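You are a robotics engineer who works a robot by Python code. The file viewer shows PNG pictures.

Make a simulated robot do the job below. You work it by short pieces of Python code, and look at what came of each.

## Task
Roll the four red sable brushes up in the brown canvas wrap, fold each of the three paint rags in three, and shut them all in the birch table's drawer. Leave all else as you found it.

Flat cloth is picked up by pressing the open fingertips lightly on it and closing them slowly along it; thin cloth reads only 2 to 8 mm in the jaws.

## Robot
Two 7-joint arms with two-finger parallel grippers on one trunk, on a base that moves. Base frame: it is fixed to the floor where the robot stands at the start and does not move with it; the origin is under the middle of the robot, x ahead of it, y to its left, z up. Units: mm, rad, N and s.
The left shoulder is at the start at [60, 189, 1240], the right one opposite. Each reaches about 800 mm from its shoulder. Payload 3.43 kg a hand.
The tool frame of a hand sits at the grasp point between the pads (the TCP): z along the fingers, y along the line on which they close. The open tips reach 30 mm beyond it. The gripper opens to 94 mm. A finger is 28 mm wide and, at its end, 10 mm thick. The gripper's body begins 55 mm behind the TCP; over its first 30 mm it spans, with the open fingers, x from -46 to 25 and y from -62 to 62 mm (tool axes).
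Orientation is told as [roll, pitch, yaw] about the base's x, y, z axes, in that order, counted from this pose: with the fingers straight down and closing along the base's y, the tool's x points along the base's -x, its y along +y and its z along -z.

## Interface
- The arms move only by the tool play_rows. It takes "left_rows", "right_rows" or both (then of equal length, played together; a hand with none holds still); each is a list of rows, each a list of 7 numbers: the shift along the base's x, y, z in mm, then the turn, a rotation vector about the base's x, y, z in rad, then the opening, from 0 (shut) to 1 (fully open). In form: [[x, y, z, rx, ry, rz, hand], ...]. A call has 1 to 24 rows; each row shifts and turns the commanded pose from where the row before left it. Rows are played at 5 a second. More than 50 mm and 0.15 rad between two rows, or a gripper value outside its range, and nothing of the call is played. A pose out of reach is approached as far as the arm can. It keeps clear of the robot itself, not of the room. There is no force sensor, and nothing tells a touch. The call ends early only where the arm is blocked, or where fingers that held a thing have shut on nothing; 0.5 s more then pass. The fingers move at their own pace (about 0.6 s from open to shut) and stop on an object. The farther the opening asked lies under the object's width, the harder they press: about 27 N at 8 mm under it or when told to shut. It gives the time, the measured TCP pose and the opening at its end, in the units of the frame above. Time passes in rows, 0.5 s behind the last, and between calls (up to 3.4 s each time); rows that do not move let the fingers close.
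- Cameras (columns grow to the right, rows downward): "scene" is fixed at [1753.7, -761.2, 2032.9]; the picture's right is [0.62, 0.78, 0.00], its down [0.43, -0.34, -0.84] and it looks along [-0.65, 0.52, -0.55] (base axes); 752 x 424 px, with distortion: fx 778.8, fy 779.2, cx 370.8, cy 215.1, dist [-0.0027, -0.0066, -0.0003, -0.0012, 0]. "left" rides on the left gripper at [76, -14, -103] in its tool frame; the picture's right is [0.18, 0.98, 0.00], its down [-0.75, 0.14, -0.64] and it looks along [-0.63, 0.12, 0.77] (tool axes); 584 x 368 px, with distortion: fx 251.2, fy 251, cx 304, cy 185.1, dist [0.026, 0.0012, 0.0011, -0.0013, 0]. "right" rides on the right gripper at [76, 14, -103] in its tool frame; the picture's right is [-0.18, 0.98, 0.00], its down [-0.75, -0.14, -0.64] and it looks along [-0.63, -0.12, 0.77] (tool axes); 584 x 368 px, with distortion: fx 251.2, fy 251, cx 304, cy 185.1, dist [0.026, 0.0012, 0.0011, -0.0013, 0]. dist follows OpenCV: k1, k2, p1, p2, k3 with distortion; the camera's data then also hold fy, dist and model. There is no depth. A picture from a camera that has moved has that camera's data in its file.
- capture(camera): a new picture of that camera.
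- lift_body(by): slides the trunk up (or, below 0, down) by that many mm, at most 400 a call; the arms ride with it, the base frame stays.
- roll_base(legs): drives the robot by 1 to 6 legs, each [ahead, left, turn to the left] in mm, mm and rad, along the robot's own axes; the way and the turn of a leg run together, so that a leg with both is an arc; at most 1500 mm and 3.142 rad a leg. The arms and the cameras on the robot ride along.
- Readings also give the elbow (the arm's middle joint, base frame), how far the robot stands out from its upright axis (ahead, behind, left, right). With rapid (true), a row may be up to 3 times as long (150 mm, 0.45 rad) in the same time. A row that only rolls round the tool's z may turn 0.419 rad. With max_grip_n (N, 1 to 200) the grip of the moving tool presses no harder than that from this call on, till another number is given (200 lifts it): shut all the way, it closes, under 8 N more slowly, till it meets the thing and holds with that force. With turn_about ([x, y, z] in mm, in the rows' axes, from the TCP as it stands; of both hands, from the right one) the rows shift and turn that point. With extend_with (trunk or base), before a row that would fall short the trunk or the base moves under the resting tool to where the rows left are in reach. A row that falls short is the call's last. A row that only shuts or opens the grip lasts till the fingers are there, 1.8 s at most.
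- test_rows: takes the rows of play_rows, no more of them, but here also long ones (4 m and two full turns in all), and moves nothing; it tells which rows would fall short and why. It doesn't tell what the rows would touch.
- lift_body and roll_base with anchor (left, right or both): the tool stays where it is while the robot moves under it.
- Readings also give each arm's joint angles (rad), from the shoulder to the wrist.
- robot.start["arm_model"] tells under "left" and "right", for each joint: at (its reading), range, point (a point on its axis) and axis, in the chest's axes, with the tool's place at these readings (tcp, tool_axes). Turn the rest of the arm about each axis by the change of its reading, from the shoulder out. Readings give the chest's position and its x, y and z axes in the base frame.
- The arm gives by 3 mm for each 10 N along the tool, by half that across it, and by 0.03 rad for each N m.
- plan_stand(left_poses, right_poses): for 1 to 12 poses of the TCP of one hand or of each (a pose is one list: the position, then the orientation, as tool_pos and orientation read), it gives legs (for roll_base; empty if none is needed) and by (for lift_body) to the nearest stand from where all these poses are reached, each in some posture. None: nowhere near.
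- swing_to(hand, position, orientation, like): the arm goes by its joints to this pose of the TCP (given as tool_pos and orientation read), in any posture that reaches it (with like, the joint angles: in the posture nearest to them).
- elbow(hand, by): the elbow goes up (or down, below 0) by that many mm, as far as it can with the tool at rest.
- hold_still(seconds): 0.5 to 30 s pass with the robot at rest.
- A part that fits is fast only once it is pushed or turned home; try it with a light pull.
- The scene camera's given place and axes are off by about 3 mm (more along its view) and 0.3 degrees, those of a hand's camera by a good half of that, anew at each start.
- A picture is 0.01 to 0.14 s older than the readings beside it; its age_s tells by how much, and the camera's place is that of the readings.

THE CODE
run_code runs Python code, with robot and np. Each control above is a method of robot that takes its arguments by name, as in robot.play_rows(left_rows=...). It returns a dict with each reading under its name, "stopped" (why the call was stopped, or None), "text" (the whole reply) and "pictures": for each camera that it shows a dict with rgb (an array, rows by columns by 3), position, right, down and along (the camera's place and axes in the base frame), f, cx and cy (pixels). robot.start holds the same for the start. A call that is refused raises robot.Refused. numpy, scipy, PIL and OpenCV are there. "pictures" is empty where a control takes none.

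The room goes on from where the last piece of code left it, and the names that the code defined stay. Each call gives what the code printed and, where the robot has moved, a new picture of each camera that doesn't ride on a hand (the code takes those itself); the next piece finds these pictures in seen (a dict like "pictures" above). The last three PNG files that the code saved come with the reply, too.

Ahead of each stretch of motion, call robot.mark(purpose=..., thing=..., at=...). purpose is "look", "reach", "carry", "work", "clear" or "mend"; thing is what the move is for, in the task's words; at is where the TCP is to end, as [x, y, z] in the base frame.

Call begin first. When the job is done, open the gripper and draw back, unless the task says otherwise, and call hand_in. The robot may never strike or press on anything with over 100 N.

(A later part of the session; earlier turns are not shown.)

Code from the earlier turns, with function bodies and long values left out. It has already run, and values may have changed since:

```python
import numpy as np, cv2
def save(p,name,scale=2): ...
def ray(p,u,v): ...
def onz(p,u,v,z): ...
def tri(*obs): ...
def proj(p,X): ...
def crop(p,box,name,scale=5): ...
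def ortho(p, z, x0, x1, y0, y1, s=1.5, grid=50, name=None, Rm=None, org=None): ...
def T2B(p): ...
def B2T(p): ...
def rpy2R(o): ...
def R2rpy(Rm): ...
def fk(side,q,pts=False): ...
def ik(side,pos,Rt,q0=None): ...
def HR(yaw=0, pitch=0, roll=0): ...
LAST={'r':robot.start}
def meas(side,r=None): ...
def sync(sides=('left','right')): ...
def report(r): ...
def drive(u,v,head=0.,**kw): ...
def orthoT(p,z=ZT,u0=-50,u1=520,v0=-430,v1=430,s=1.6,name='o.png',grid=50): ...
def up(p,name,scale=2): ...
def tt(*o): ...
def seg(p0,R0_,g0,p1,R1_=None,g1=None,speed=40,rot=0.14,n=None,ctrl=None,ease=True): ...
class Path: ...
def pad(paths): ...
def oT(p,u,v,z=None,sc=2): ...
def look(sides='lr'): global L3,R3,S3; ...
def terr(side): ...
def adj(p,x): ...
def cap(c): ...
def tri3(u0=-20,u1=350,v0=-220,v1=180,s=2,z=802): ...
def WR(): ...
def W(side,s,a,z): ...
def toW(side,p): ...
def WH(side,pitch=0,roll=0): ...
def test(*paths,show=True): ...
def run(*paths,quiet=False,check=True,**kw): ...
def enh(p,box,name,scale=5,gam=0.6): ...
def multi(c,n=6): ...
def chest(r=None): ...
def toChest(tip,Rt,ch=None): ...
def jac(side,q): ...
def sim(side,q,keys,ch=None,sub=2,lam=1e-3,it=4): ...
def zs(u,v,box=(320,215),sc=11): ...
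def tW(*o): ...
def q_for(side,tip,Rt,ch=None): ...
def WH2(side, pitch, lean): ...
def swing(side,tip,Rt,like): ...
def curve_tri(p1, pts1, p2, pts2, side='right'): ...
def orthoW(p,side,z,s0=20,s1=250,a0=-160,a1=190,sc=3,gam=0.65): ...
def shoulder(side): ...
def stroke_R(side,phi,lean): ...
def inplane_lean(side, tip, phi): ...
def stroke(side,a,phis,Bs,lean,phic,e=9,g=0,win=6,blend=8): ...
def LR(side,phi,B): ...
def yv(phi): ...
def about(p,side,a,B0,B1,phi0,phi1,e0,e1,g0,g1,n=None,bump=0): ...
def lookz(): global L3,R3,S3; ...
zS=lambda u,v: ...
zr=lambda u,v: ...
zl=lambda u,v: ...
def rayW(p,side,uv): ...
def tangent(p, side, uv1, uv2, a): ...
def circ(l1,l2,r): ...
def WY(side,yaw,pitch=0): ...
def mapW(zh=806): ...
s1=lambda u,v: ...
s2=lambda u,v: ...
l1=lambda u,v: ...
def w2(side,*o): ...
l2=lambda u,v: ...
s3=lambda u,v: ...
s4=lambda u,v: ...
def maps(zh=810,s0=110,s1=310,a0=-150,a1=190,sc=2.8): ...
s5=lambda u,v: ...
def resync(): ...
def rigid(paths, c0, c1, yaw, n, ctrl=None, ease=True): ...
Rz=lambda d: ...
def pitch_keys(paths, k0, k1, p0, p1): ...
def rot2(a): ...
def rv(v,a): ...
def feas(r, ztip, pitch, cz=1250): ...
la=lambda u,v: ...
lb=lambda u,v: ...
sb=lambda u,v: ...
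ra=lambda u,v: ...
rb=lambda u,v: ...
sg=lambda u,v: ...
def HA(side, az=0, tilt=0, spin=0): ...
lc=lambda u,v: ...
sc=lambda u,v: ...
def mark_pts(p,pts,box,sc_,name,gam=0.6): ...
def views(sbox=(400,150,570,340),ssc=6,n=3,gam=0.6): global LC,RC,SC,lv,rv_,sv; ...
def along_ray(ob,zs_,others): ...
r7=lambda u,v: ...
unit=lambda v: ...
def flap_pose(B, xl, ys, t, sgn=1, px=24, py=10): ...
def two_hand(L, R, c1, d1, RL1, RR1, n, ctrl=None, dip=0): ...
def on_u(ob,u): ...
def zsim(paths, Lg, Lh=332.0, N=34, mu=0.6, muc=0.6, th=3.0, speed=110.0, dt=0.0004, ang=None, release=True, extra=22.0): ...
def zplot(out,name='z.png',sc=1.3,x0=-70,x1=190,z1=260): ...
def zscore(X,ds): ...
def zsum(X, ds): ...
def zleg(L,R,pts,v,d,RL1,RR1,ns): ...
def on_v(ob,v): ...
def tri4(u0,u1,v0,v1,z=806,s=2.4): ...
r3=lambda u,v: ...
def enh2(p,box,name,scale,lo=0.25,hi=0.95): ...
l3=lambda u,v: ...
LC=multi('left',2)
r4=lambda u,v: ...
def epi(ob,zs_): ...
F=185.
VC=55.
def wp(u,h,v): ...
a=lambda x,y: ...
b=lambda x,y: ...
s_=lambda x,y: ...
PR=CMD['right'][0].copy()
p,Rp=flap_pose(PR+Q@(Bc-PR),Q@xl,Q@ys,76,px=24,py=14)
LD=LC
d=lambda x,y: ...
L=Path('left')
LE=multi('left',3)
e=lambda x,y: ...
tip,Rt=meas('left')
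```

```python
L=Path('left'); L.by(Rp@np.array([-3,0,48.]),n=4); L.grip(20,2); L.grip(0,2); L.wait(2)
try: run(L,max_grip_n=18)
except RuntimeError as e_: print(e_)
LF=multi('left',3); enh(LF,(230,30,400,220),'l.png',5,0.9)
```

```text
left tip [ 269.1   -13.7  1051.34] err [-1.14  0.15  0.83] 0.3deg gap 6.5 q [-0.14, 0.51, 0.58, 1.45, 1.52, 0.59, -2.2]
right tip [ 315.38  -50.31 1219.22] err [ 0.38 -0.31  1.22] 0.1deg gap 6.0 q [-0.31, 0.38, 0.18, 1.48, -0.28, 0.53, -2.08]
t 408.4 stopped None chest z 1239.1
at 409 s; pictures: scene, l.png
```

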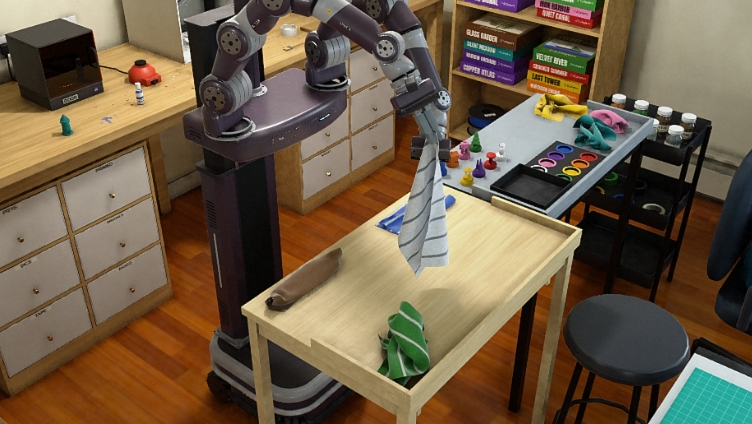

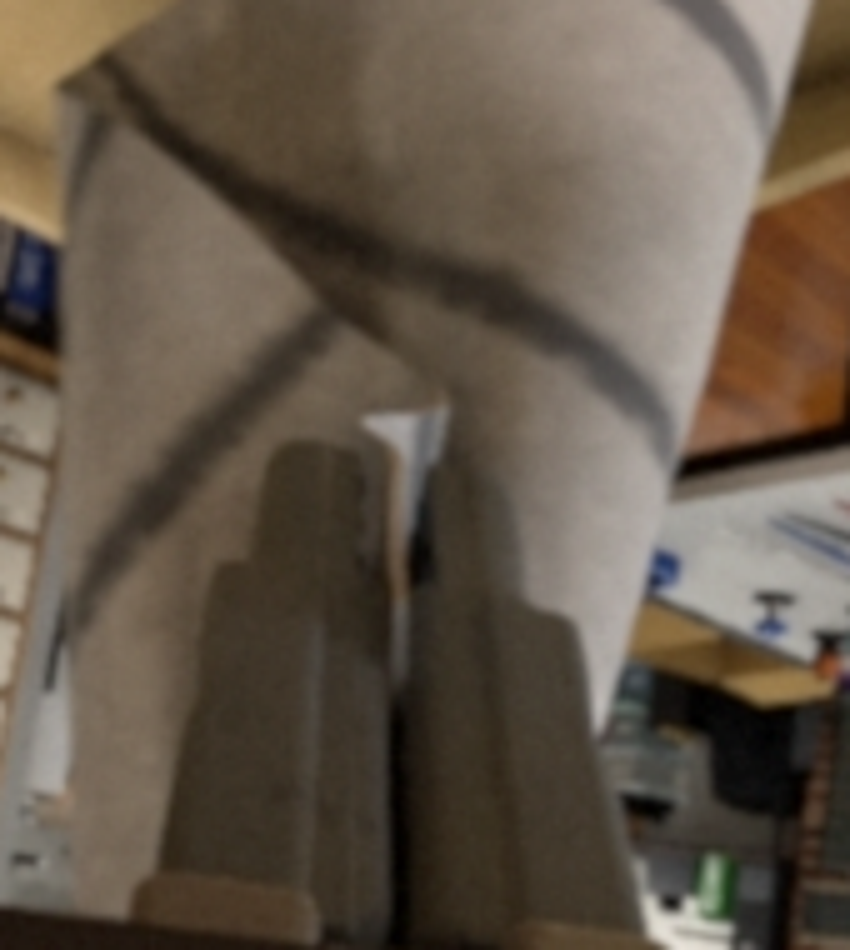

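```python
L=Path('left'); R=Path('right')
two_hand(L,R,wp(F+143,346,VC),[0,190,0],HR(-90,-22,-3),HR(90,-22,-15),14,ctrl=[[305,15,1215]],dip=4)
print([round(max(r_[0][2]-386,l_[0][2]-326)) for l_,r_ in zip(L.k,R.k)],[round(r_[0][2]) for r_ in R.k])
print(sim('left',LAST['r']['left_joint angles'],L.k)[::3]); print(sim('right',LAST['r']['right_joint angles'],R.k)[::3]); test(L,R)
```

```text
[836, 839, 842, 844, 846, 847, 846, 840, 830, 818, 813, 815, 818, 822] [1222, 1225, 1228, 1230, 1232, 1233, 1232, 1226, 1216, 1204, 1190, 1176, 1162, 1148]
[[-0.12  0.51  0.53  1.47  1.42  0.57 -2.16  0.  ]
 [-0.09  0.5   0.37  1.52  1.03  0.54 -1.94  0.  ]
 [-0.05  0.51  0.24  1.51  0.64  0.59 -1.73  0.  ]
 [-0.02  0.55  0.17  1.44  0.37  0.64 -1.64  0.  ]
 [-0.04  0.58  0.14  1.39  0.13  0.66 -1.57  0.  ]]
[[-0.32  0.39  0.17  1.46 -0.32  0.56 -1.98  0.  ]
 [-0.33  0.41  0.15  1.4  -0.38  0.67 -1.74  0.  ]
 [-0.36  0.49  0.13  1.3  -0.42  0.81 -1.52  0.  ]
 [-0.39  0.6   0.12  1.19 -0.46  0.9  -1.27  0.  ]
 [-0.41  0.7   0.13  1.12 -0.47  0.94 -1.04  0.  ]]
every row is in reach
at 413 s; pictures: scene
```

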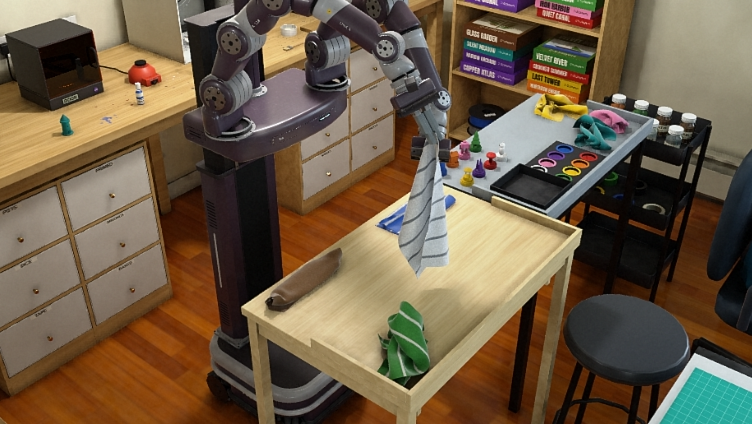

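```python
L=Path('left'); R=Path('right')
two_hand(L,R,wp(F+143,348,VC),[0,190,0],HR(-90,-24,-3),HR(90,-24,-15),14,ctrl=[[305,15,1215]],dip=4)
robot.mark(purpose='work',thing='white paint rag',at=T2B(L.cur[0]+[0,0,30]).tolist())
run(L,R,max_grip_n=18)
views((385,100,555,290),6)
```

```text
left tip [ 327.77  150.22 1149.8 ] err [-0.23  0.22  0.3 ] 0.2deg gap 6.5 q [-0.06, 0.54, 0.16, 1.41, 0.04, 0.61, -1.53]
right tip [ 327.47  -39.53 1150.  ] err [-0.53  0.47  0.5 ] 0.4deg gap 6.0 q [-0.42, 0.68, 0.17, 1.15, -0.5, 0.9, -0.94]
t 416.3 stopped None chest z 1239.1
at 418 s; pictures: scene, s.png, r.png, l.png
```

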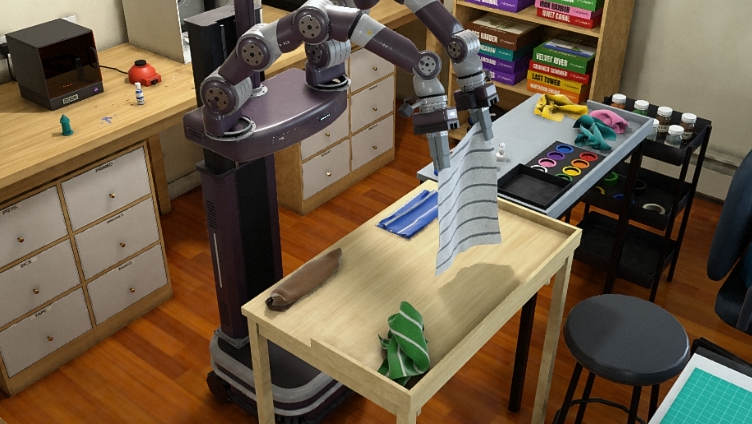

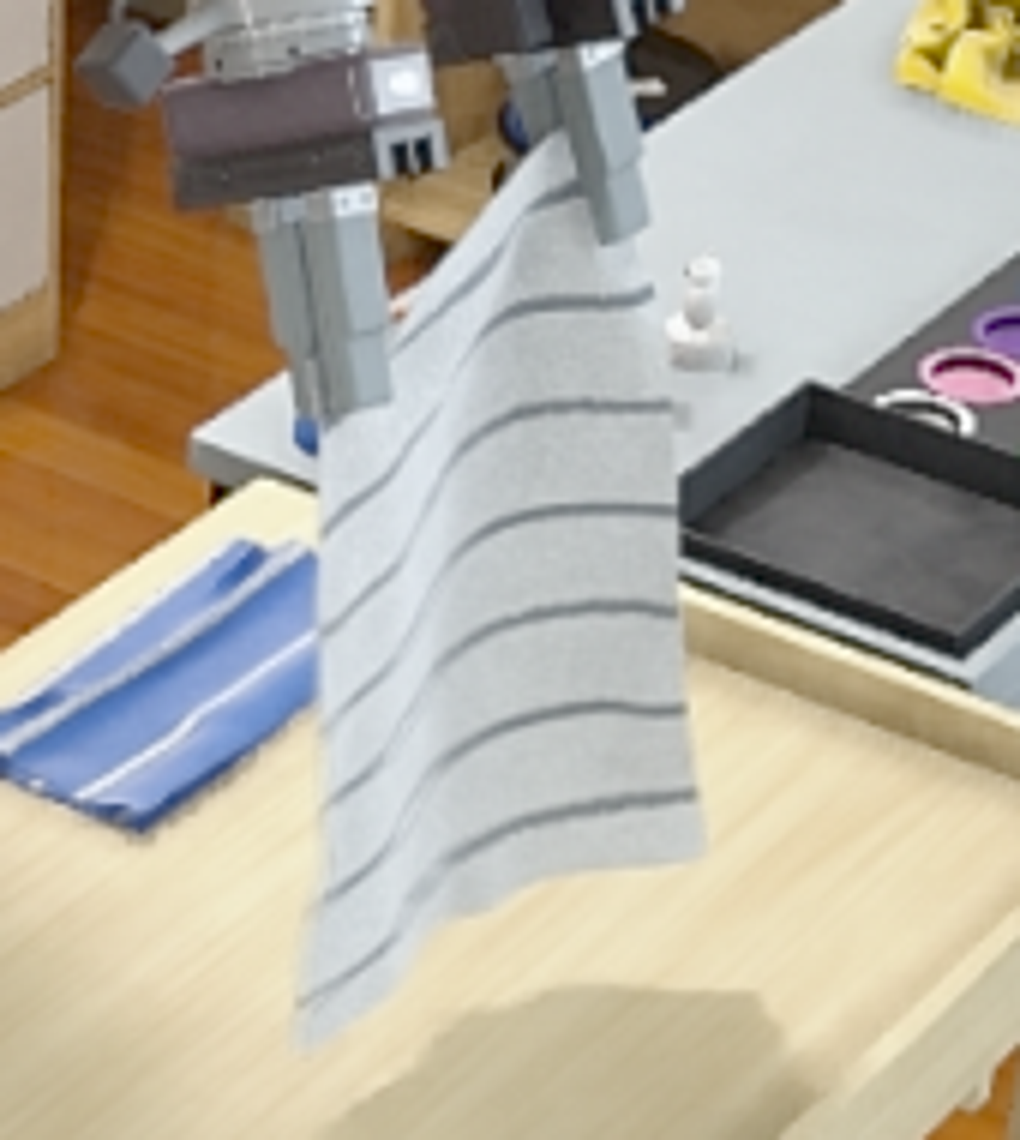

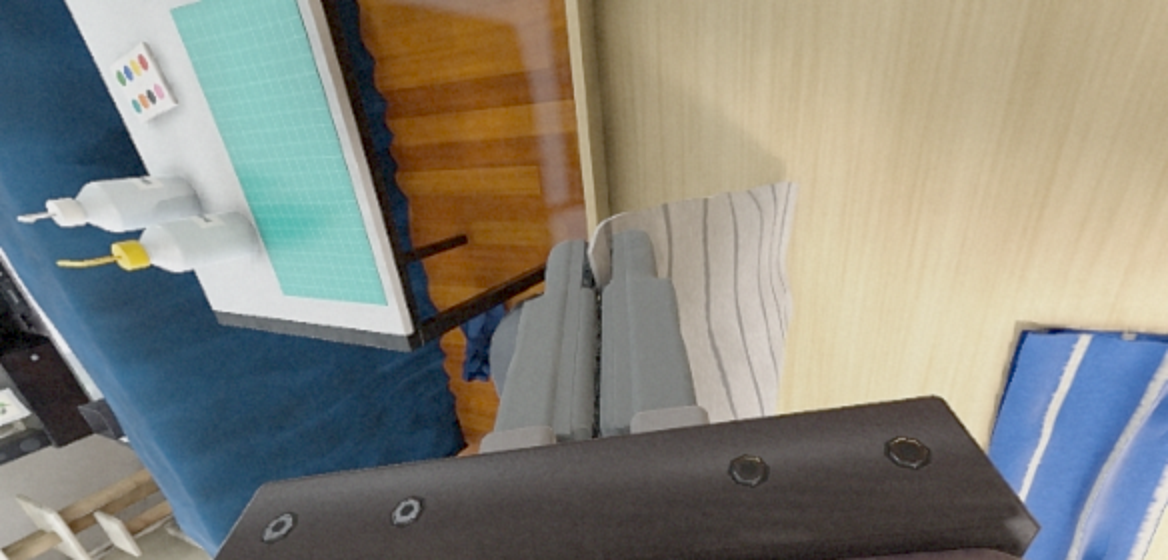

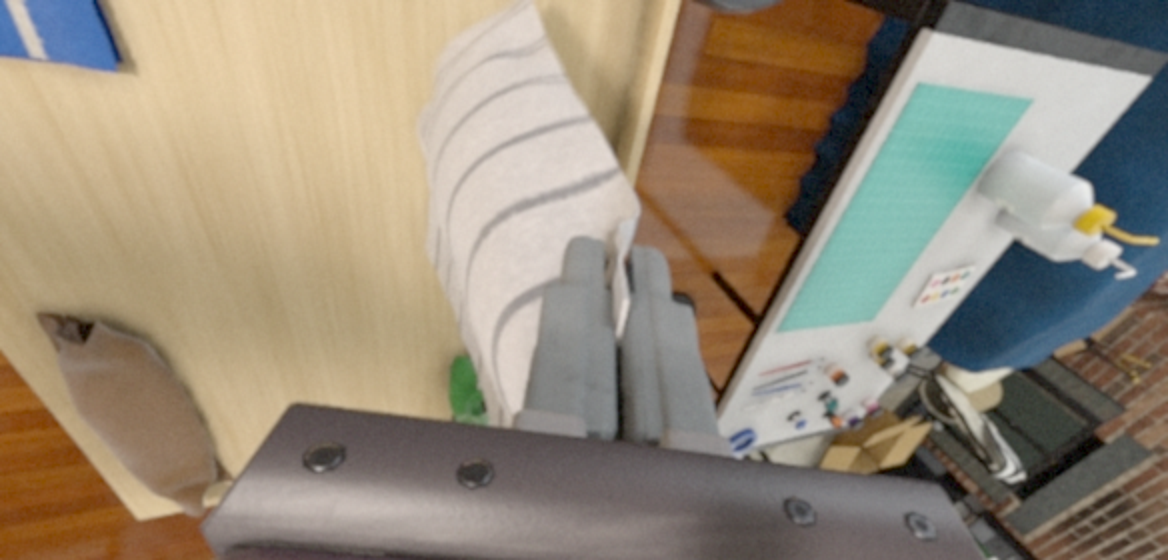

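```python
print('BR',tt(sv(303,1048),rv_(796,182)))
print('BL',tt(sv(706,858),lv(527,2)))
for s1,l1 in (((652,292),(619,172)),((670,407),(590,119)),((678,510),(567,80)),((682,612),(553,55)),((688,712),(543,35))):
    print(tt(sv(*s1),lv(*l1)))
enh(LC,(200,0,340,220),'l.png',5,1.0)
```

```text
BR (array([314.83, -25.46, 828.14]), [0.2, 0.2])
BL (array([390.77, 171.33, 851.67]), [1.3, 1.3])
(array([ 340.83,  170.37, 1117.14]), [0.4, 0.4])
(array([ 352.54,  170.07, 1066.41]), [1.3, 1.3])
(array([ 360.25,  170.63, 1018.75]), [1.7, 1.7])
(array([368.74, 168.93, 972.01]), [0.9, 0.9])
(array([377.87, 167.63, 925.28]), [0.2, 0.2])
at 418 s; pictures: l.png
```

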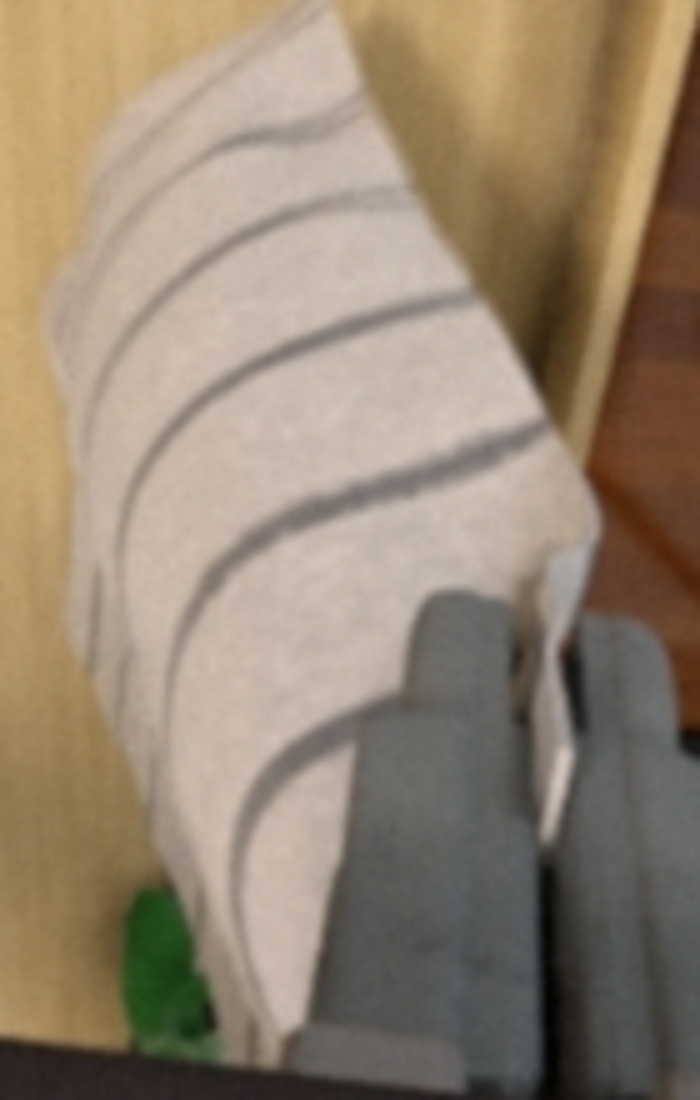

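```python
L=Path('left'); R=Path('right')
L.to(wp(F+143,332,VC+105),HR(-90,-22,0),n=3); R.to(wp(F+143,344,VC-101),HR(90,-23,-15),n=3)
run(L,R,max_grip_n=18)
views((385,100,555,290),6)
```

```text
left tip [ 328.01  158.95 1134.41] err [ 0.01 -1.05  0.91] 0.2deg gap 6.5 q [-0.06, 0.58, 0.16, 1.38, -0.04, 0.63, -1.48]
right tip [ 327.14  -44.59 1146.5 ] err [-0.86  1.41  1.  ] 0.4deg gap 6.0 q [-0.41, 0.69, 0.17, 1.15, -0.49, 0.9, -0.96]
t 419.2 stopped None chest z 1239.1
at 420 s; pictures: scene, s.png, r.png, l.png
```

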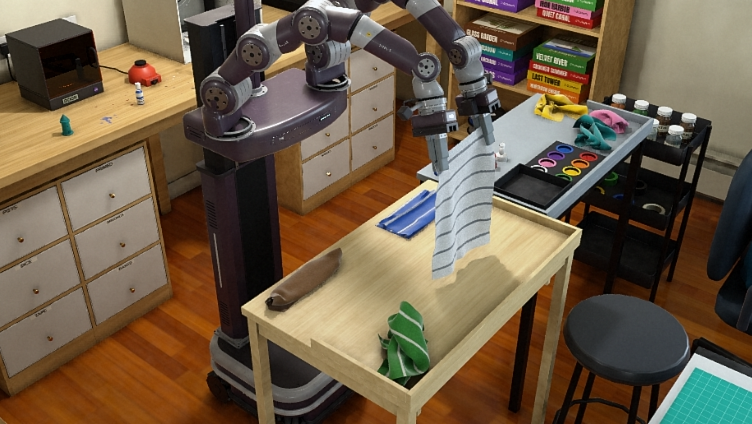

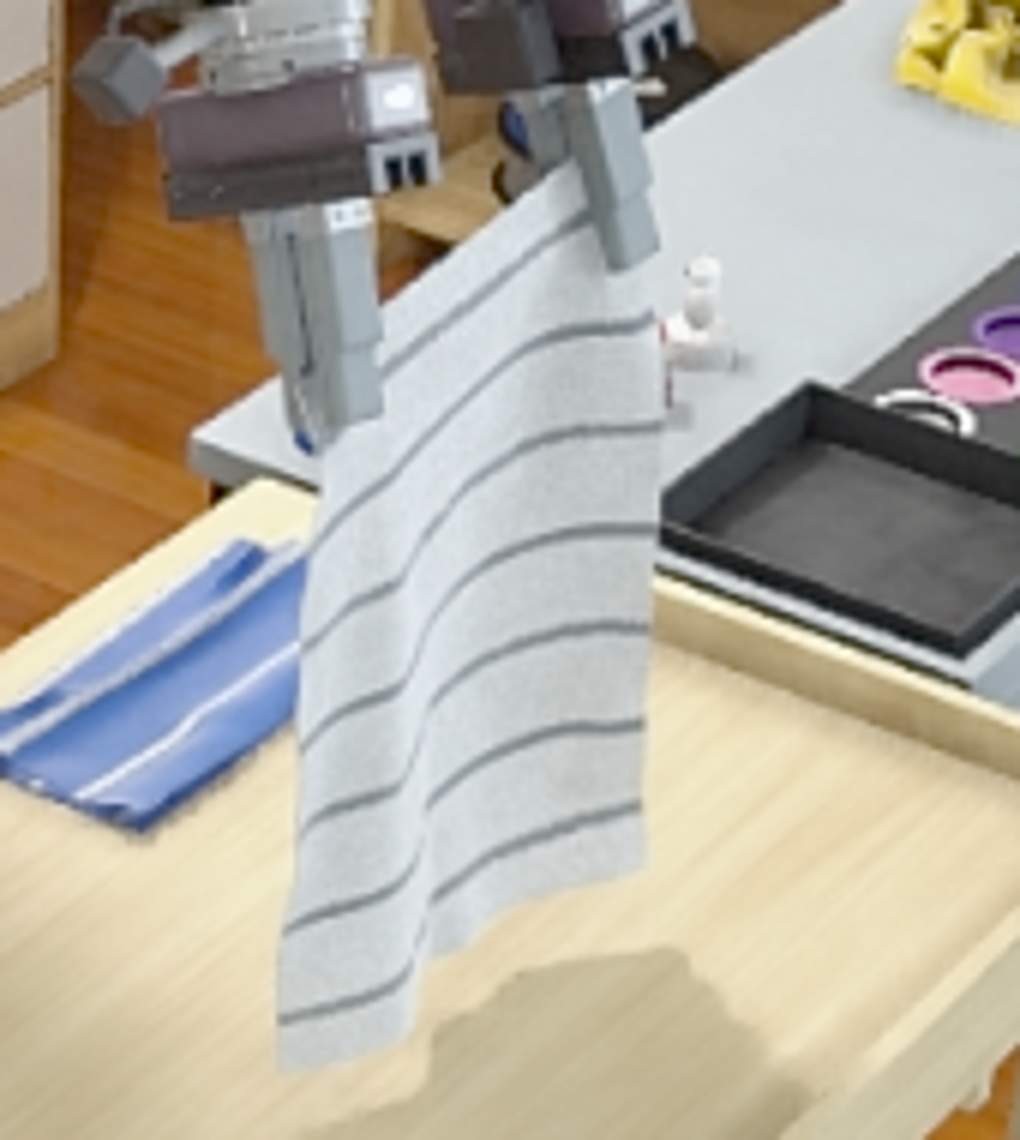

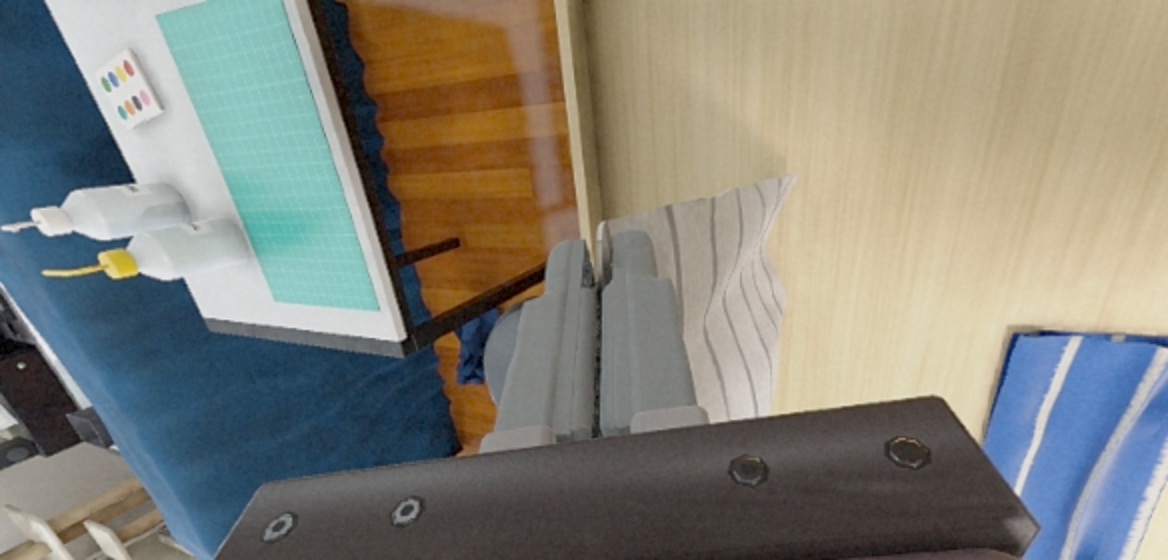

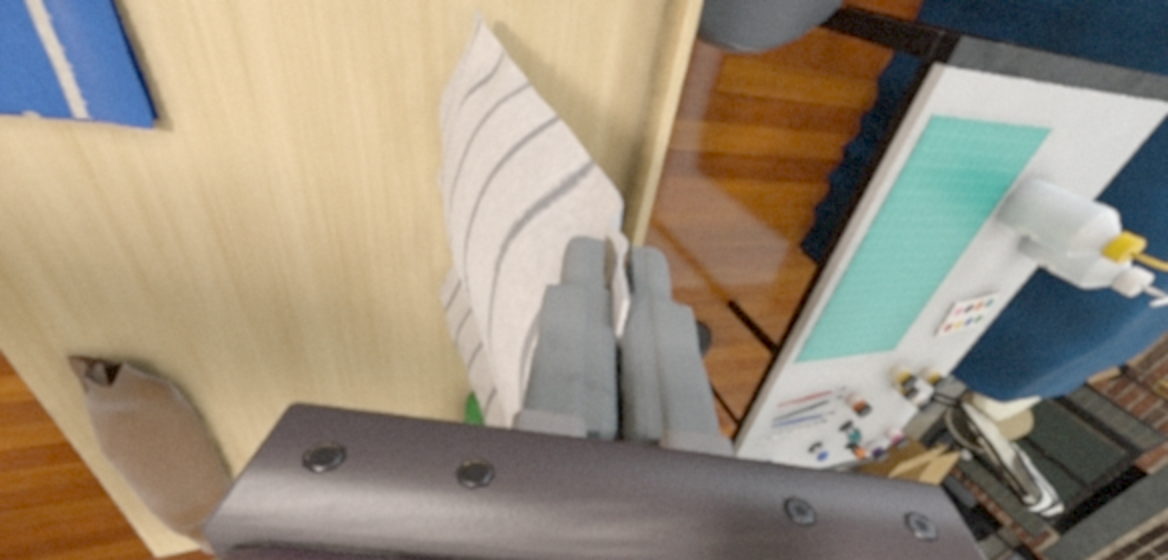

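```python
L=Path('left'); R=Path('right')
L.to(wp(F+143,328,VC+103),HR(-90,-22,-5),n=3); R.to(wp(F+143,340,VC-101),HR(90,-28,-25),n=3)
print(sim('right',LAST['r']['right_joint angles'],R.k)[-1]); 
if test(L,R): run(L,R,max_grip_n=18)
views((385,100,555,290),6)
```

```text
[-0.48  0.71  0.21  1.16 -0.75  0.93 -0.78  0.  ]
every row is in reach
left tip [ 328.82  157.55 1130.06] err [ 0.82 -0.45  0.56] 0.3deg gap 6.5 q [-0.03, 0.58, 0.17, 1.38, 0.11, 0.62, -1.6]
right tip [ 326.88  -44.05 1143.06] err [-1.12  1.95  1.56] 0.1deg gap 6.0 q [-0.48, 0.69, 0.21, 1.17, -0.75, 0.93, -0.78]
t 420.9 stopped None chest z 1239.1
at 422 s; pictures: scene, s.png, r.png, l.png
```

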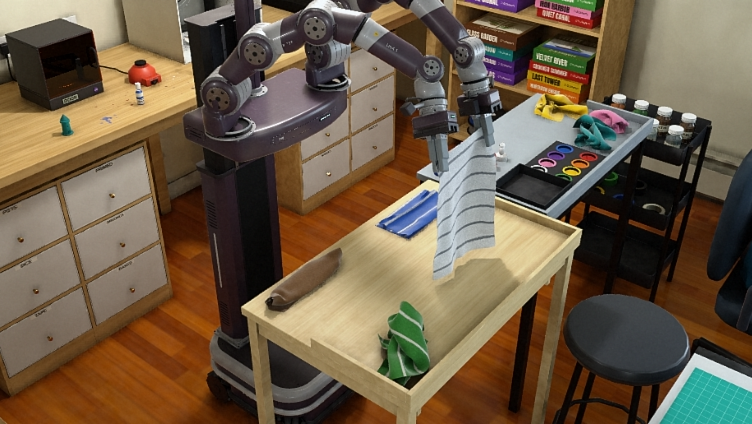

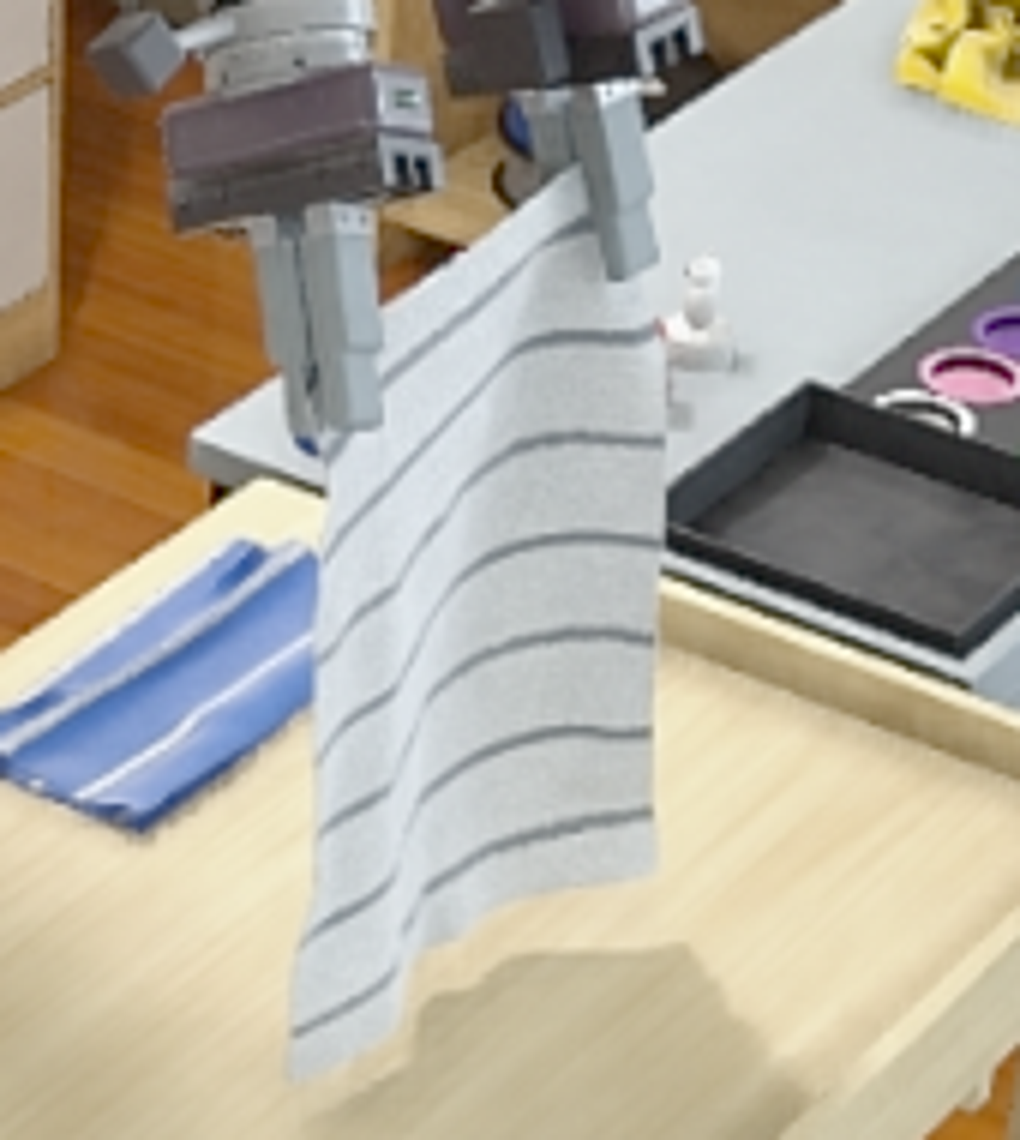

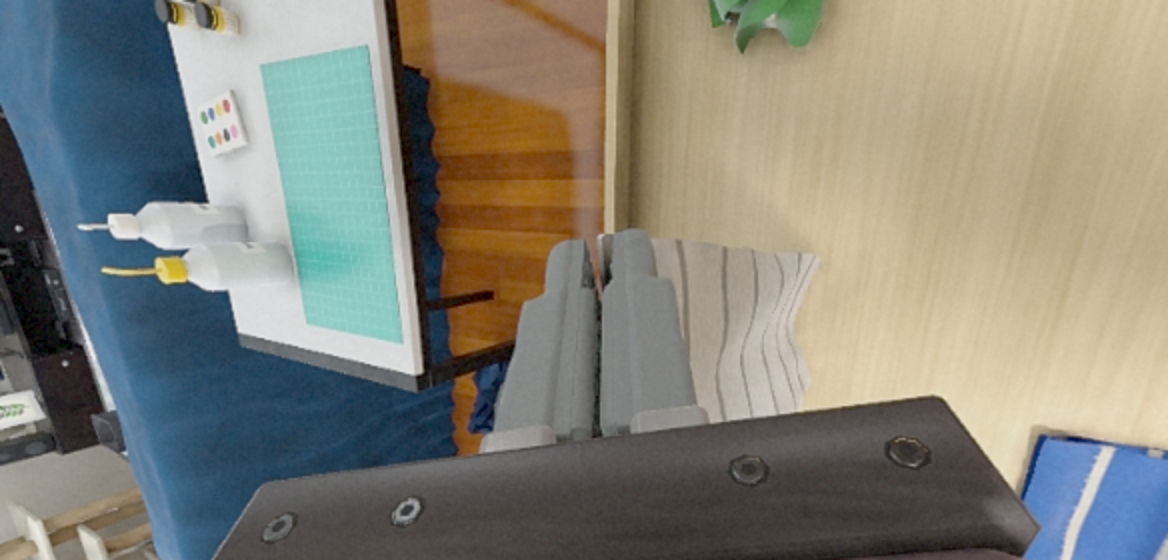

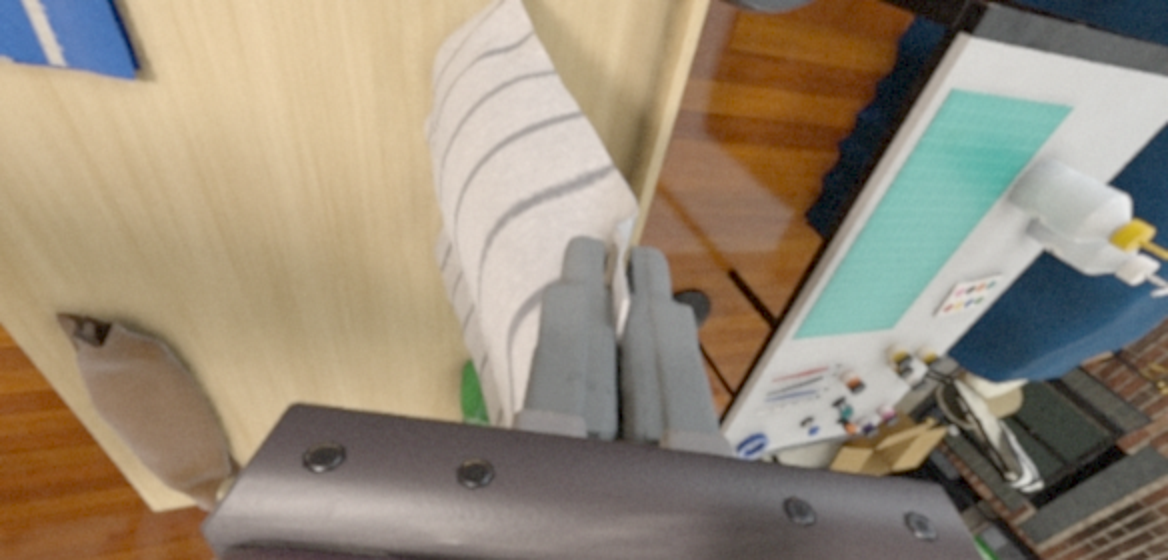

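```python
L=Path('left'); R=Path('right')
L.to(wp(F-8,259-15,VC+103),HR(-90,-14,-4),n=12,ease=False); R.to(wp(F-8,259,VC-101),HR(90,-16,-23),n=12,ease=False)
robot.mark(purpose='work',thing='white paint rag',at=T2B(R.cur[0]+[0,0,30]).tolist())
run(L,R,max_grip_n=18)
views((360,130,530,310),6)
```

```text
left tip [ 176.14  157.66 1045.87] err [-0.86 -0.34  0.37] 0.2deg gap 6.5 q [-0.04, 0.3, 0.42, 1.88, 0.18, 0.3, -1.69]
right tip [ 175.9   -45.46 1061.59] err [-1.1   0.54  1.09] 0.3deg gap 6.0 q [-0.6, 0.45, 0.43, 1.57, -0.7, 0.81, -0.51]
t 424.4 stopped None chest z 1239.3
at 425 s; pictures: scene, s.png, r.png, l.png
```

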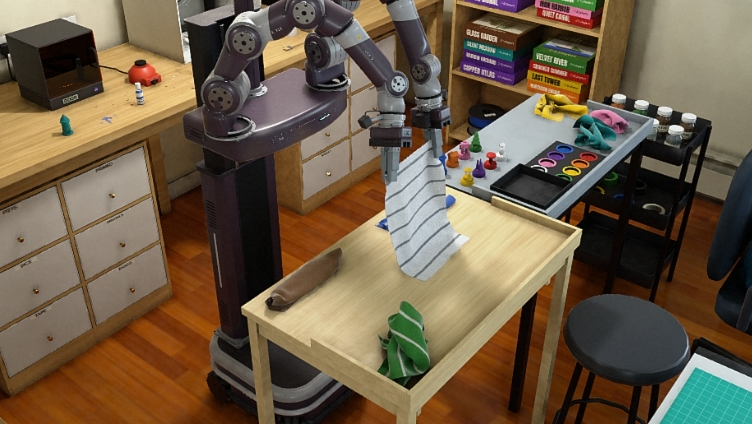

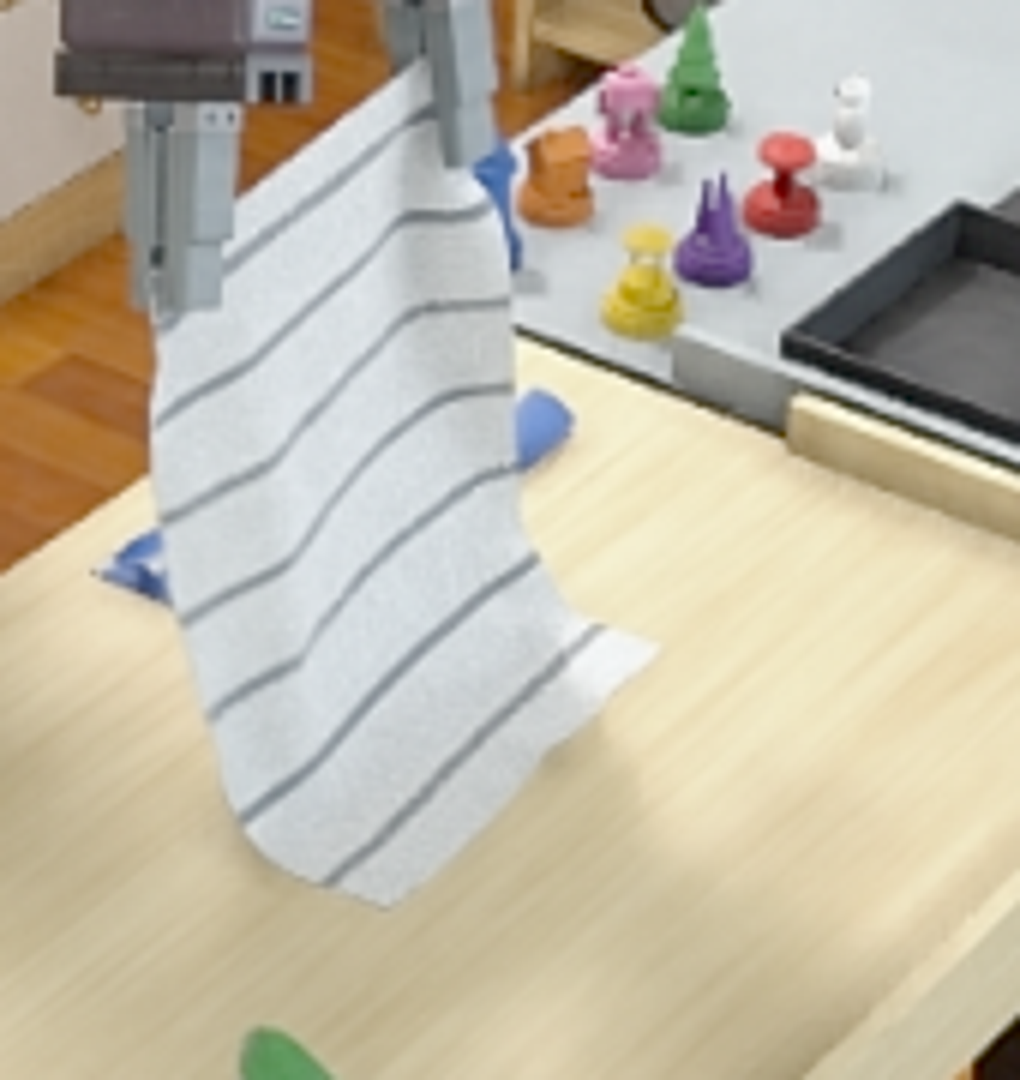

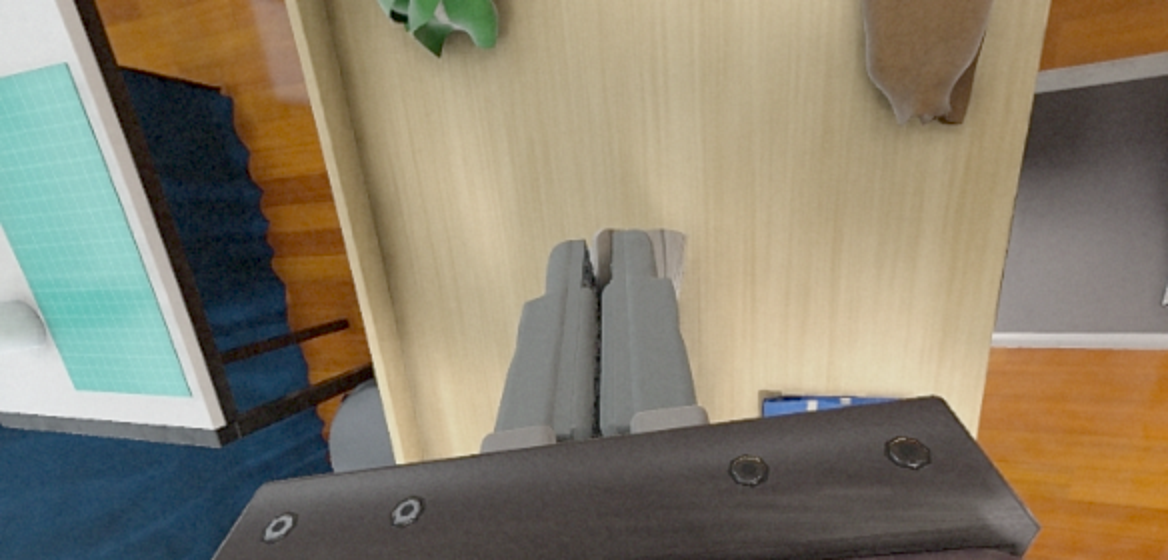

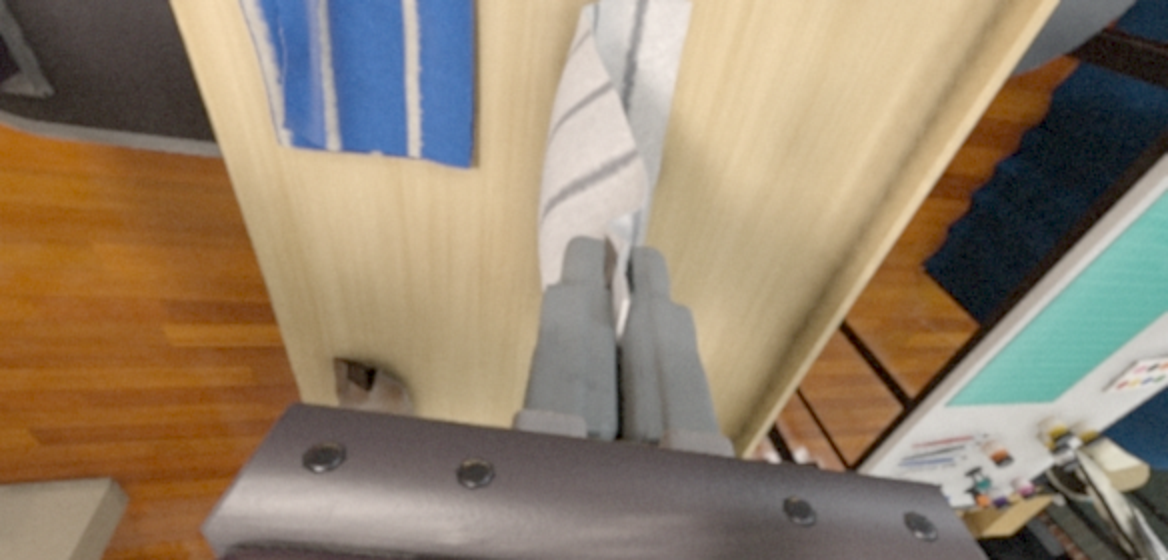

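```python
zz=lambda ob,z: B2T(onz(ob[0],ob[1],ob[2],z)).round(0)
print('hem',[zz(sv(*p),803) for p in ((392,908),(470,840),(540,762),(660,648))], zz(lv(692,2),805))
print('s7',[zz(sv(*p),804) for p in ((325,884),(450,770),(604,626))])
print('s6',on_v(sv(243,822),-55).round(0),on_v(sv(538,555),172).round(0))
print('s5',on_v(sv(210,718),-55).round(0),on_v(sv(520,467),172).round(0))
```

```text
hem [array([293., -37., 803.]), array([291.,  24., 803.]), array([282.,  91., 803.]), array([276., 200., 803.])] [279. 201. 805.]
s7 [array([261., -42., 804.]), array([255.,  59., 804.]), array([246., 197., 804.])]
s6 [226. -55. 828.] [224. 172. 847.]
s5 [207. -55. 875.] [211. 172. 890.]
at 425 s; pictures: none, as the robot has not moved
```

```python
import time
t0=time.time()
# x = F+143-u (direction of first lay)
def pth(x2,h2): return [[0,340],[151,259],[x2,h2],[x2+5,72]]
Lgs=[14,18,22,14,18,22]; mus=[0.6,0.6,0.6,0.4,0.4,0.4]
O,ds=zsim([pth(10,127)]*6,Lgs,Lh=324.,mu=mus,release=False,extra=24.,speed=130.)
print(time.time()-t0)
for m in range(6):
    X=O[0,m]; print(Lgs[m],mus[m],'hem after leg1 u',(328-X[-1,0]).round(0),end=' | ')
    for k in (1,2):
        X=O[k,m]; i=np.argmax(X[:,0]); print('hem',(328-X[-1,0]).round(0),'fold1',(328-X[i,0]).round(0),'far',(328-X[:i,0].min()).round(0),end=' | ')
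    print()
```

```text
1.0544912815093994
14 0.6 hem after leg1 u 302.0 | hem 300.0 fold1 191.0 far 318.0 | hem 300.0 fold1 191.0 far 324.0 | 
18 0.6 hem after leg1 u 315.0 | hem 314.0 fold1 187.0 far 318.0 | hem 314.0 fold1 187.0 far 322.0 | 
22 0.6 hem after leg1 u 313.0 | hem 313.0 fold1 192.0 far 318.0 | hem 313.0 fold1 197.0 far 328.0 | 
14 0.4 hem after leg1 u 293.0 | hem 290.0 fold1 192.0 far 318.0 | hem 290.0 fold1 192.0 far 328.0 | 
18 0.4 hem after leg1 u 308.0 | hem 307.0 fold1 189.0 far 318.0 | hem 307.0 fold1 189.0 far 329.0 | 
22 0.4 hem after leg1 u 307.0 | hem 307.0 fold1 190.0 far 318.0 | hem 307.0 fold1 191.0 far 329.0 |
at 425 s; pictures: none, as the robot has not moved
```

```python
L=Path('left'); R=Path('right'); Y=Rz(4)
R.to(wp(185,246,-39),Y@HR(90,-15,-22),n=2,ease=False); L.to(wp(172,229,164),Y@HR(-90,-14,-4),n=2,ease=False)
R.to(wp(313,127,-28),Y@HR(90,-12,-18),n=12,ease=False); L.to(wp(298,110,174),Y@HR(-90,-10,-2),n=12,ease=False)
robot.mark(purpose='work',thing='white paint rag',at=T2B(R.cur[0]+[0,0,30]).tolist())
run(L,R,max_grip_n=18)
views((360,150,530,310),6)
```

```text
left tip [297.8  173.36 911.66] err [-0.2  -0.64  0.16] 0.2deg gap 6.5 q [-0.02, 0.99, 0.28, 1.23, 0.03, 0.46, -1.5]
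right tip [313.38 -27.15 929.99] err [0.38 0.85 1.49] 0.1deg gap 6.0 q [-0.44, 1.18, 0.19, 0.9, -0.5, 0.84, -0.9]
t 428.6 stopped None chest z 1239.1
at 429 s; pictures: scene, s.png, r.png, l.png
```

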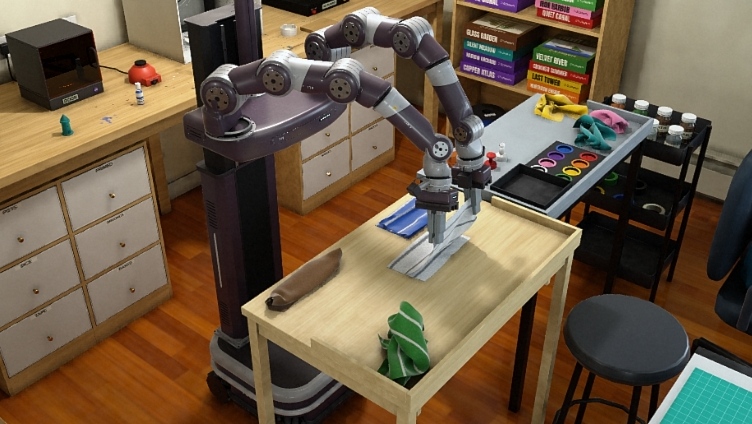

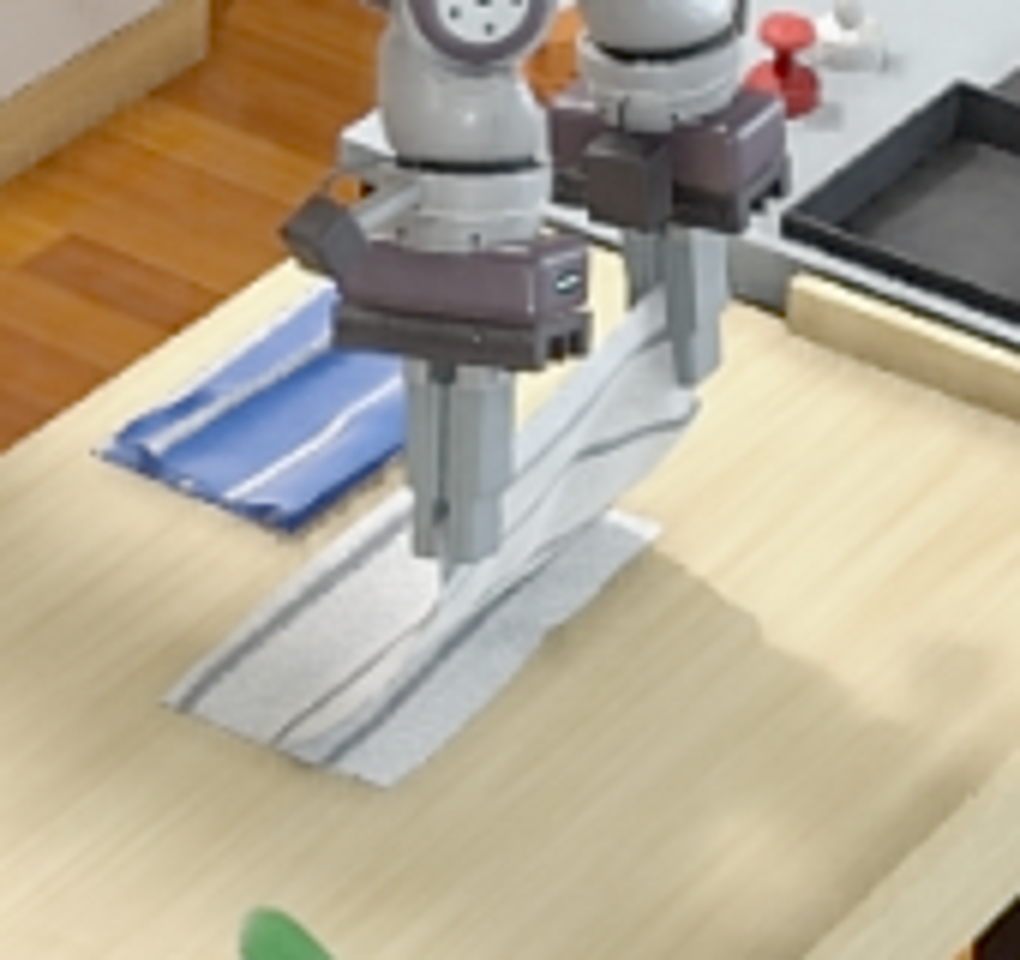

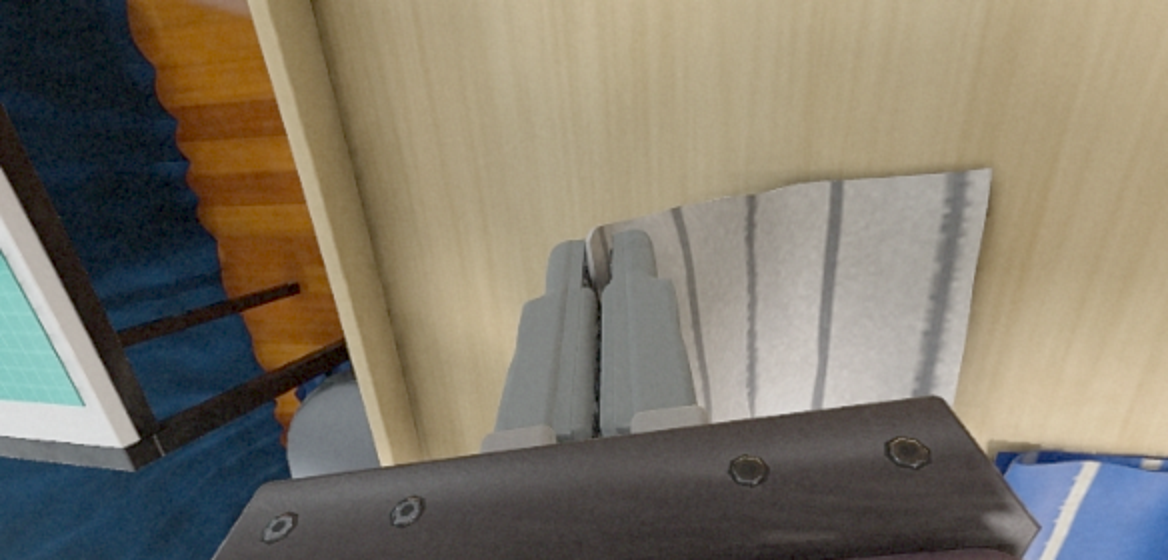

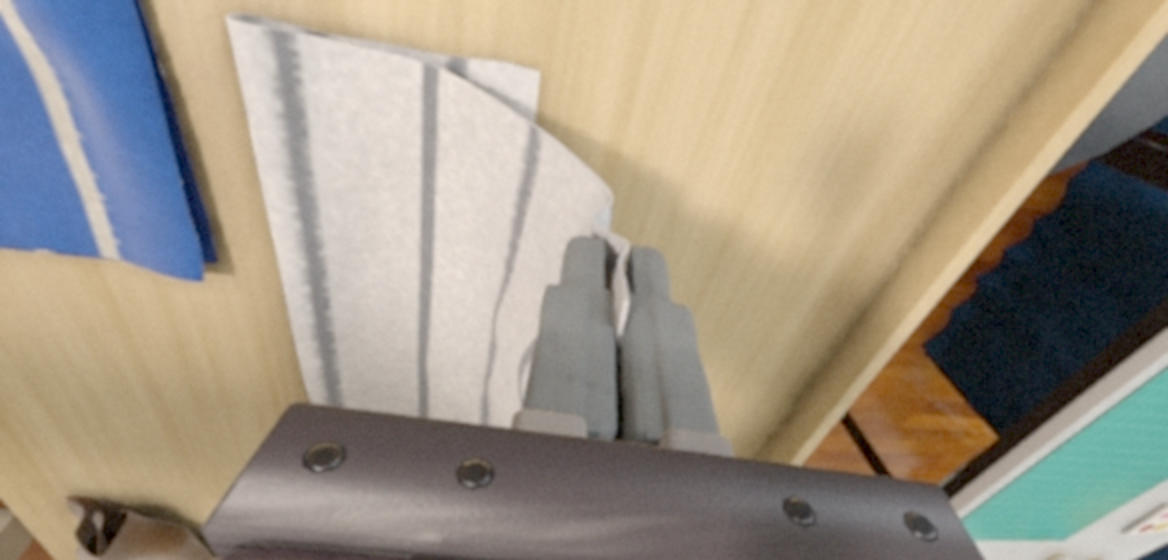

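```python
print('fold1 R',zz(rv_(991,169),807),zz(rv_(956,405),807),zz(sv(165,702),807),' L',zz(lv(227,17),809),zz(lv(306,400),809))
print('hem R',zz(sv(392,787),803),' L',zz(lv(540,71),805),zz(sv(660,528),803))
print('s5',zz(rv_(957,171),807),zz(lv(282,30),809),'s4',zz(rv_(837,181),810),zz(lv(431,67),812))
print('s3',tt(lv(535,125),sv(635,488)),on_v(rv_(752,196),-38).round(0))
```

```text
fold1 R [174. -47. 807.] [165.  66. 807.] [182. -53. 807.]  L [175. 194. 809.] [177.   6. 809.]
hem R [292. -36. 803.]  L [280. 202. 805.] [276. 200. 803.]
s5 [187. -46. 807.] [191. 194. 809.] s4 [235. -45. 810.] [240. 195. 812.]
s3 (array([274.12, 186.76, 830.76]), [5.1, 5.1]) [271. -38. 794.]
at 429 s; pictures: none, as the robot has not moved
```

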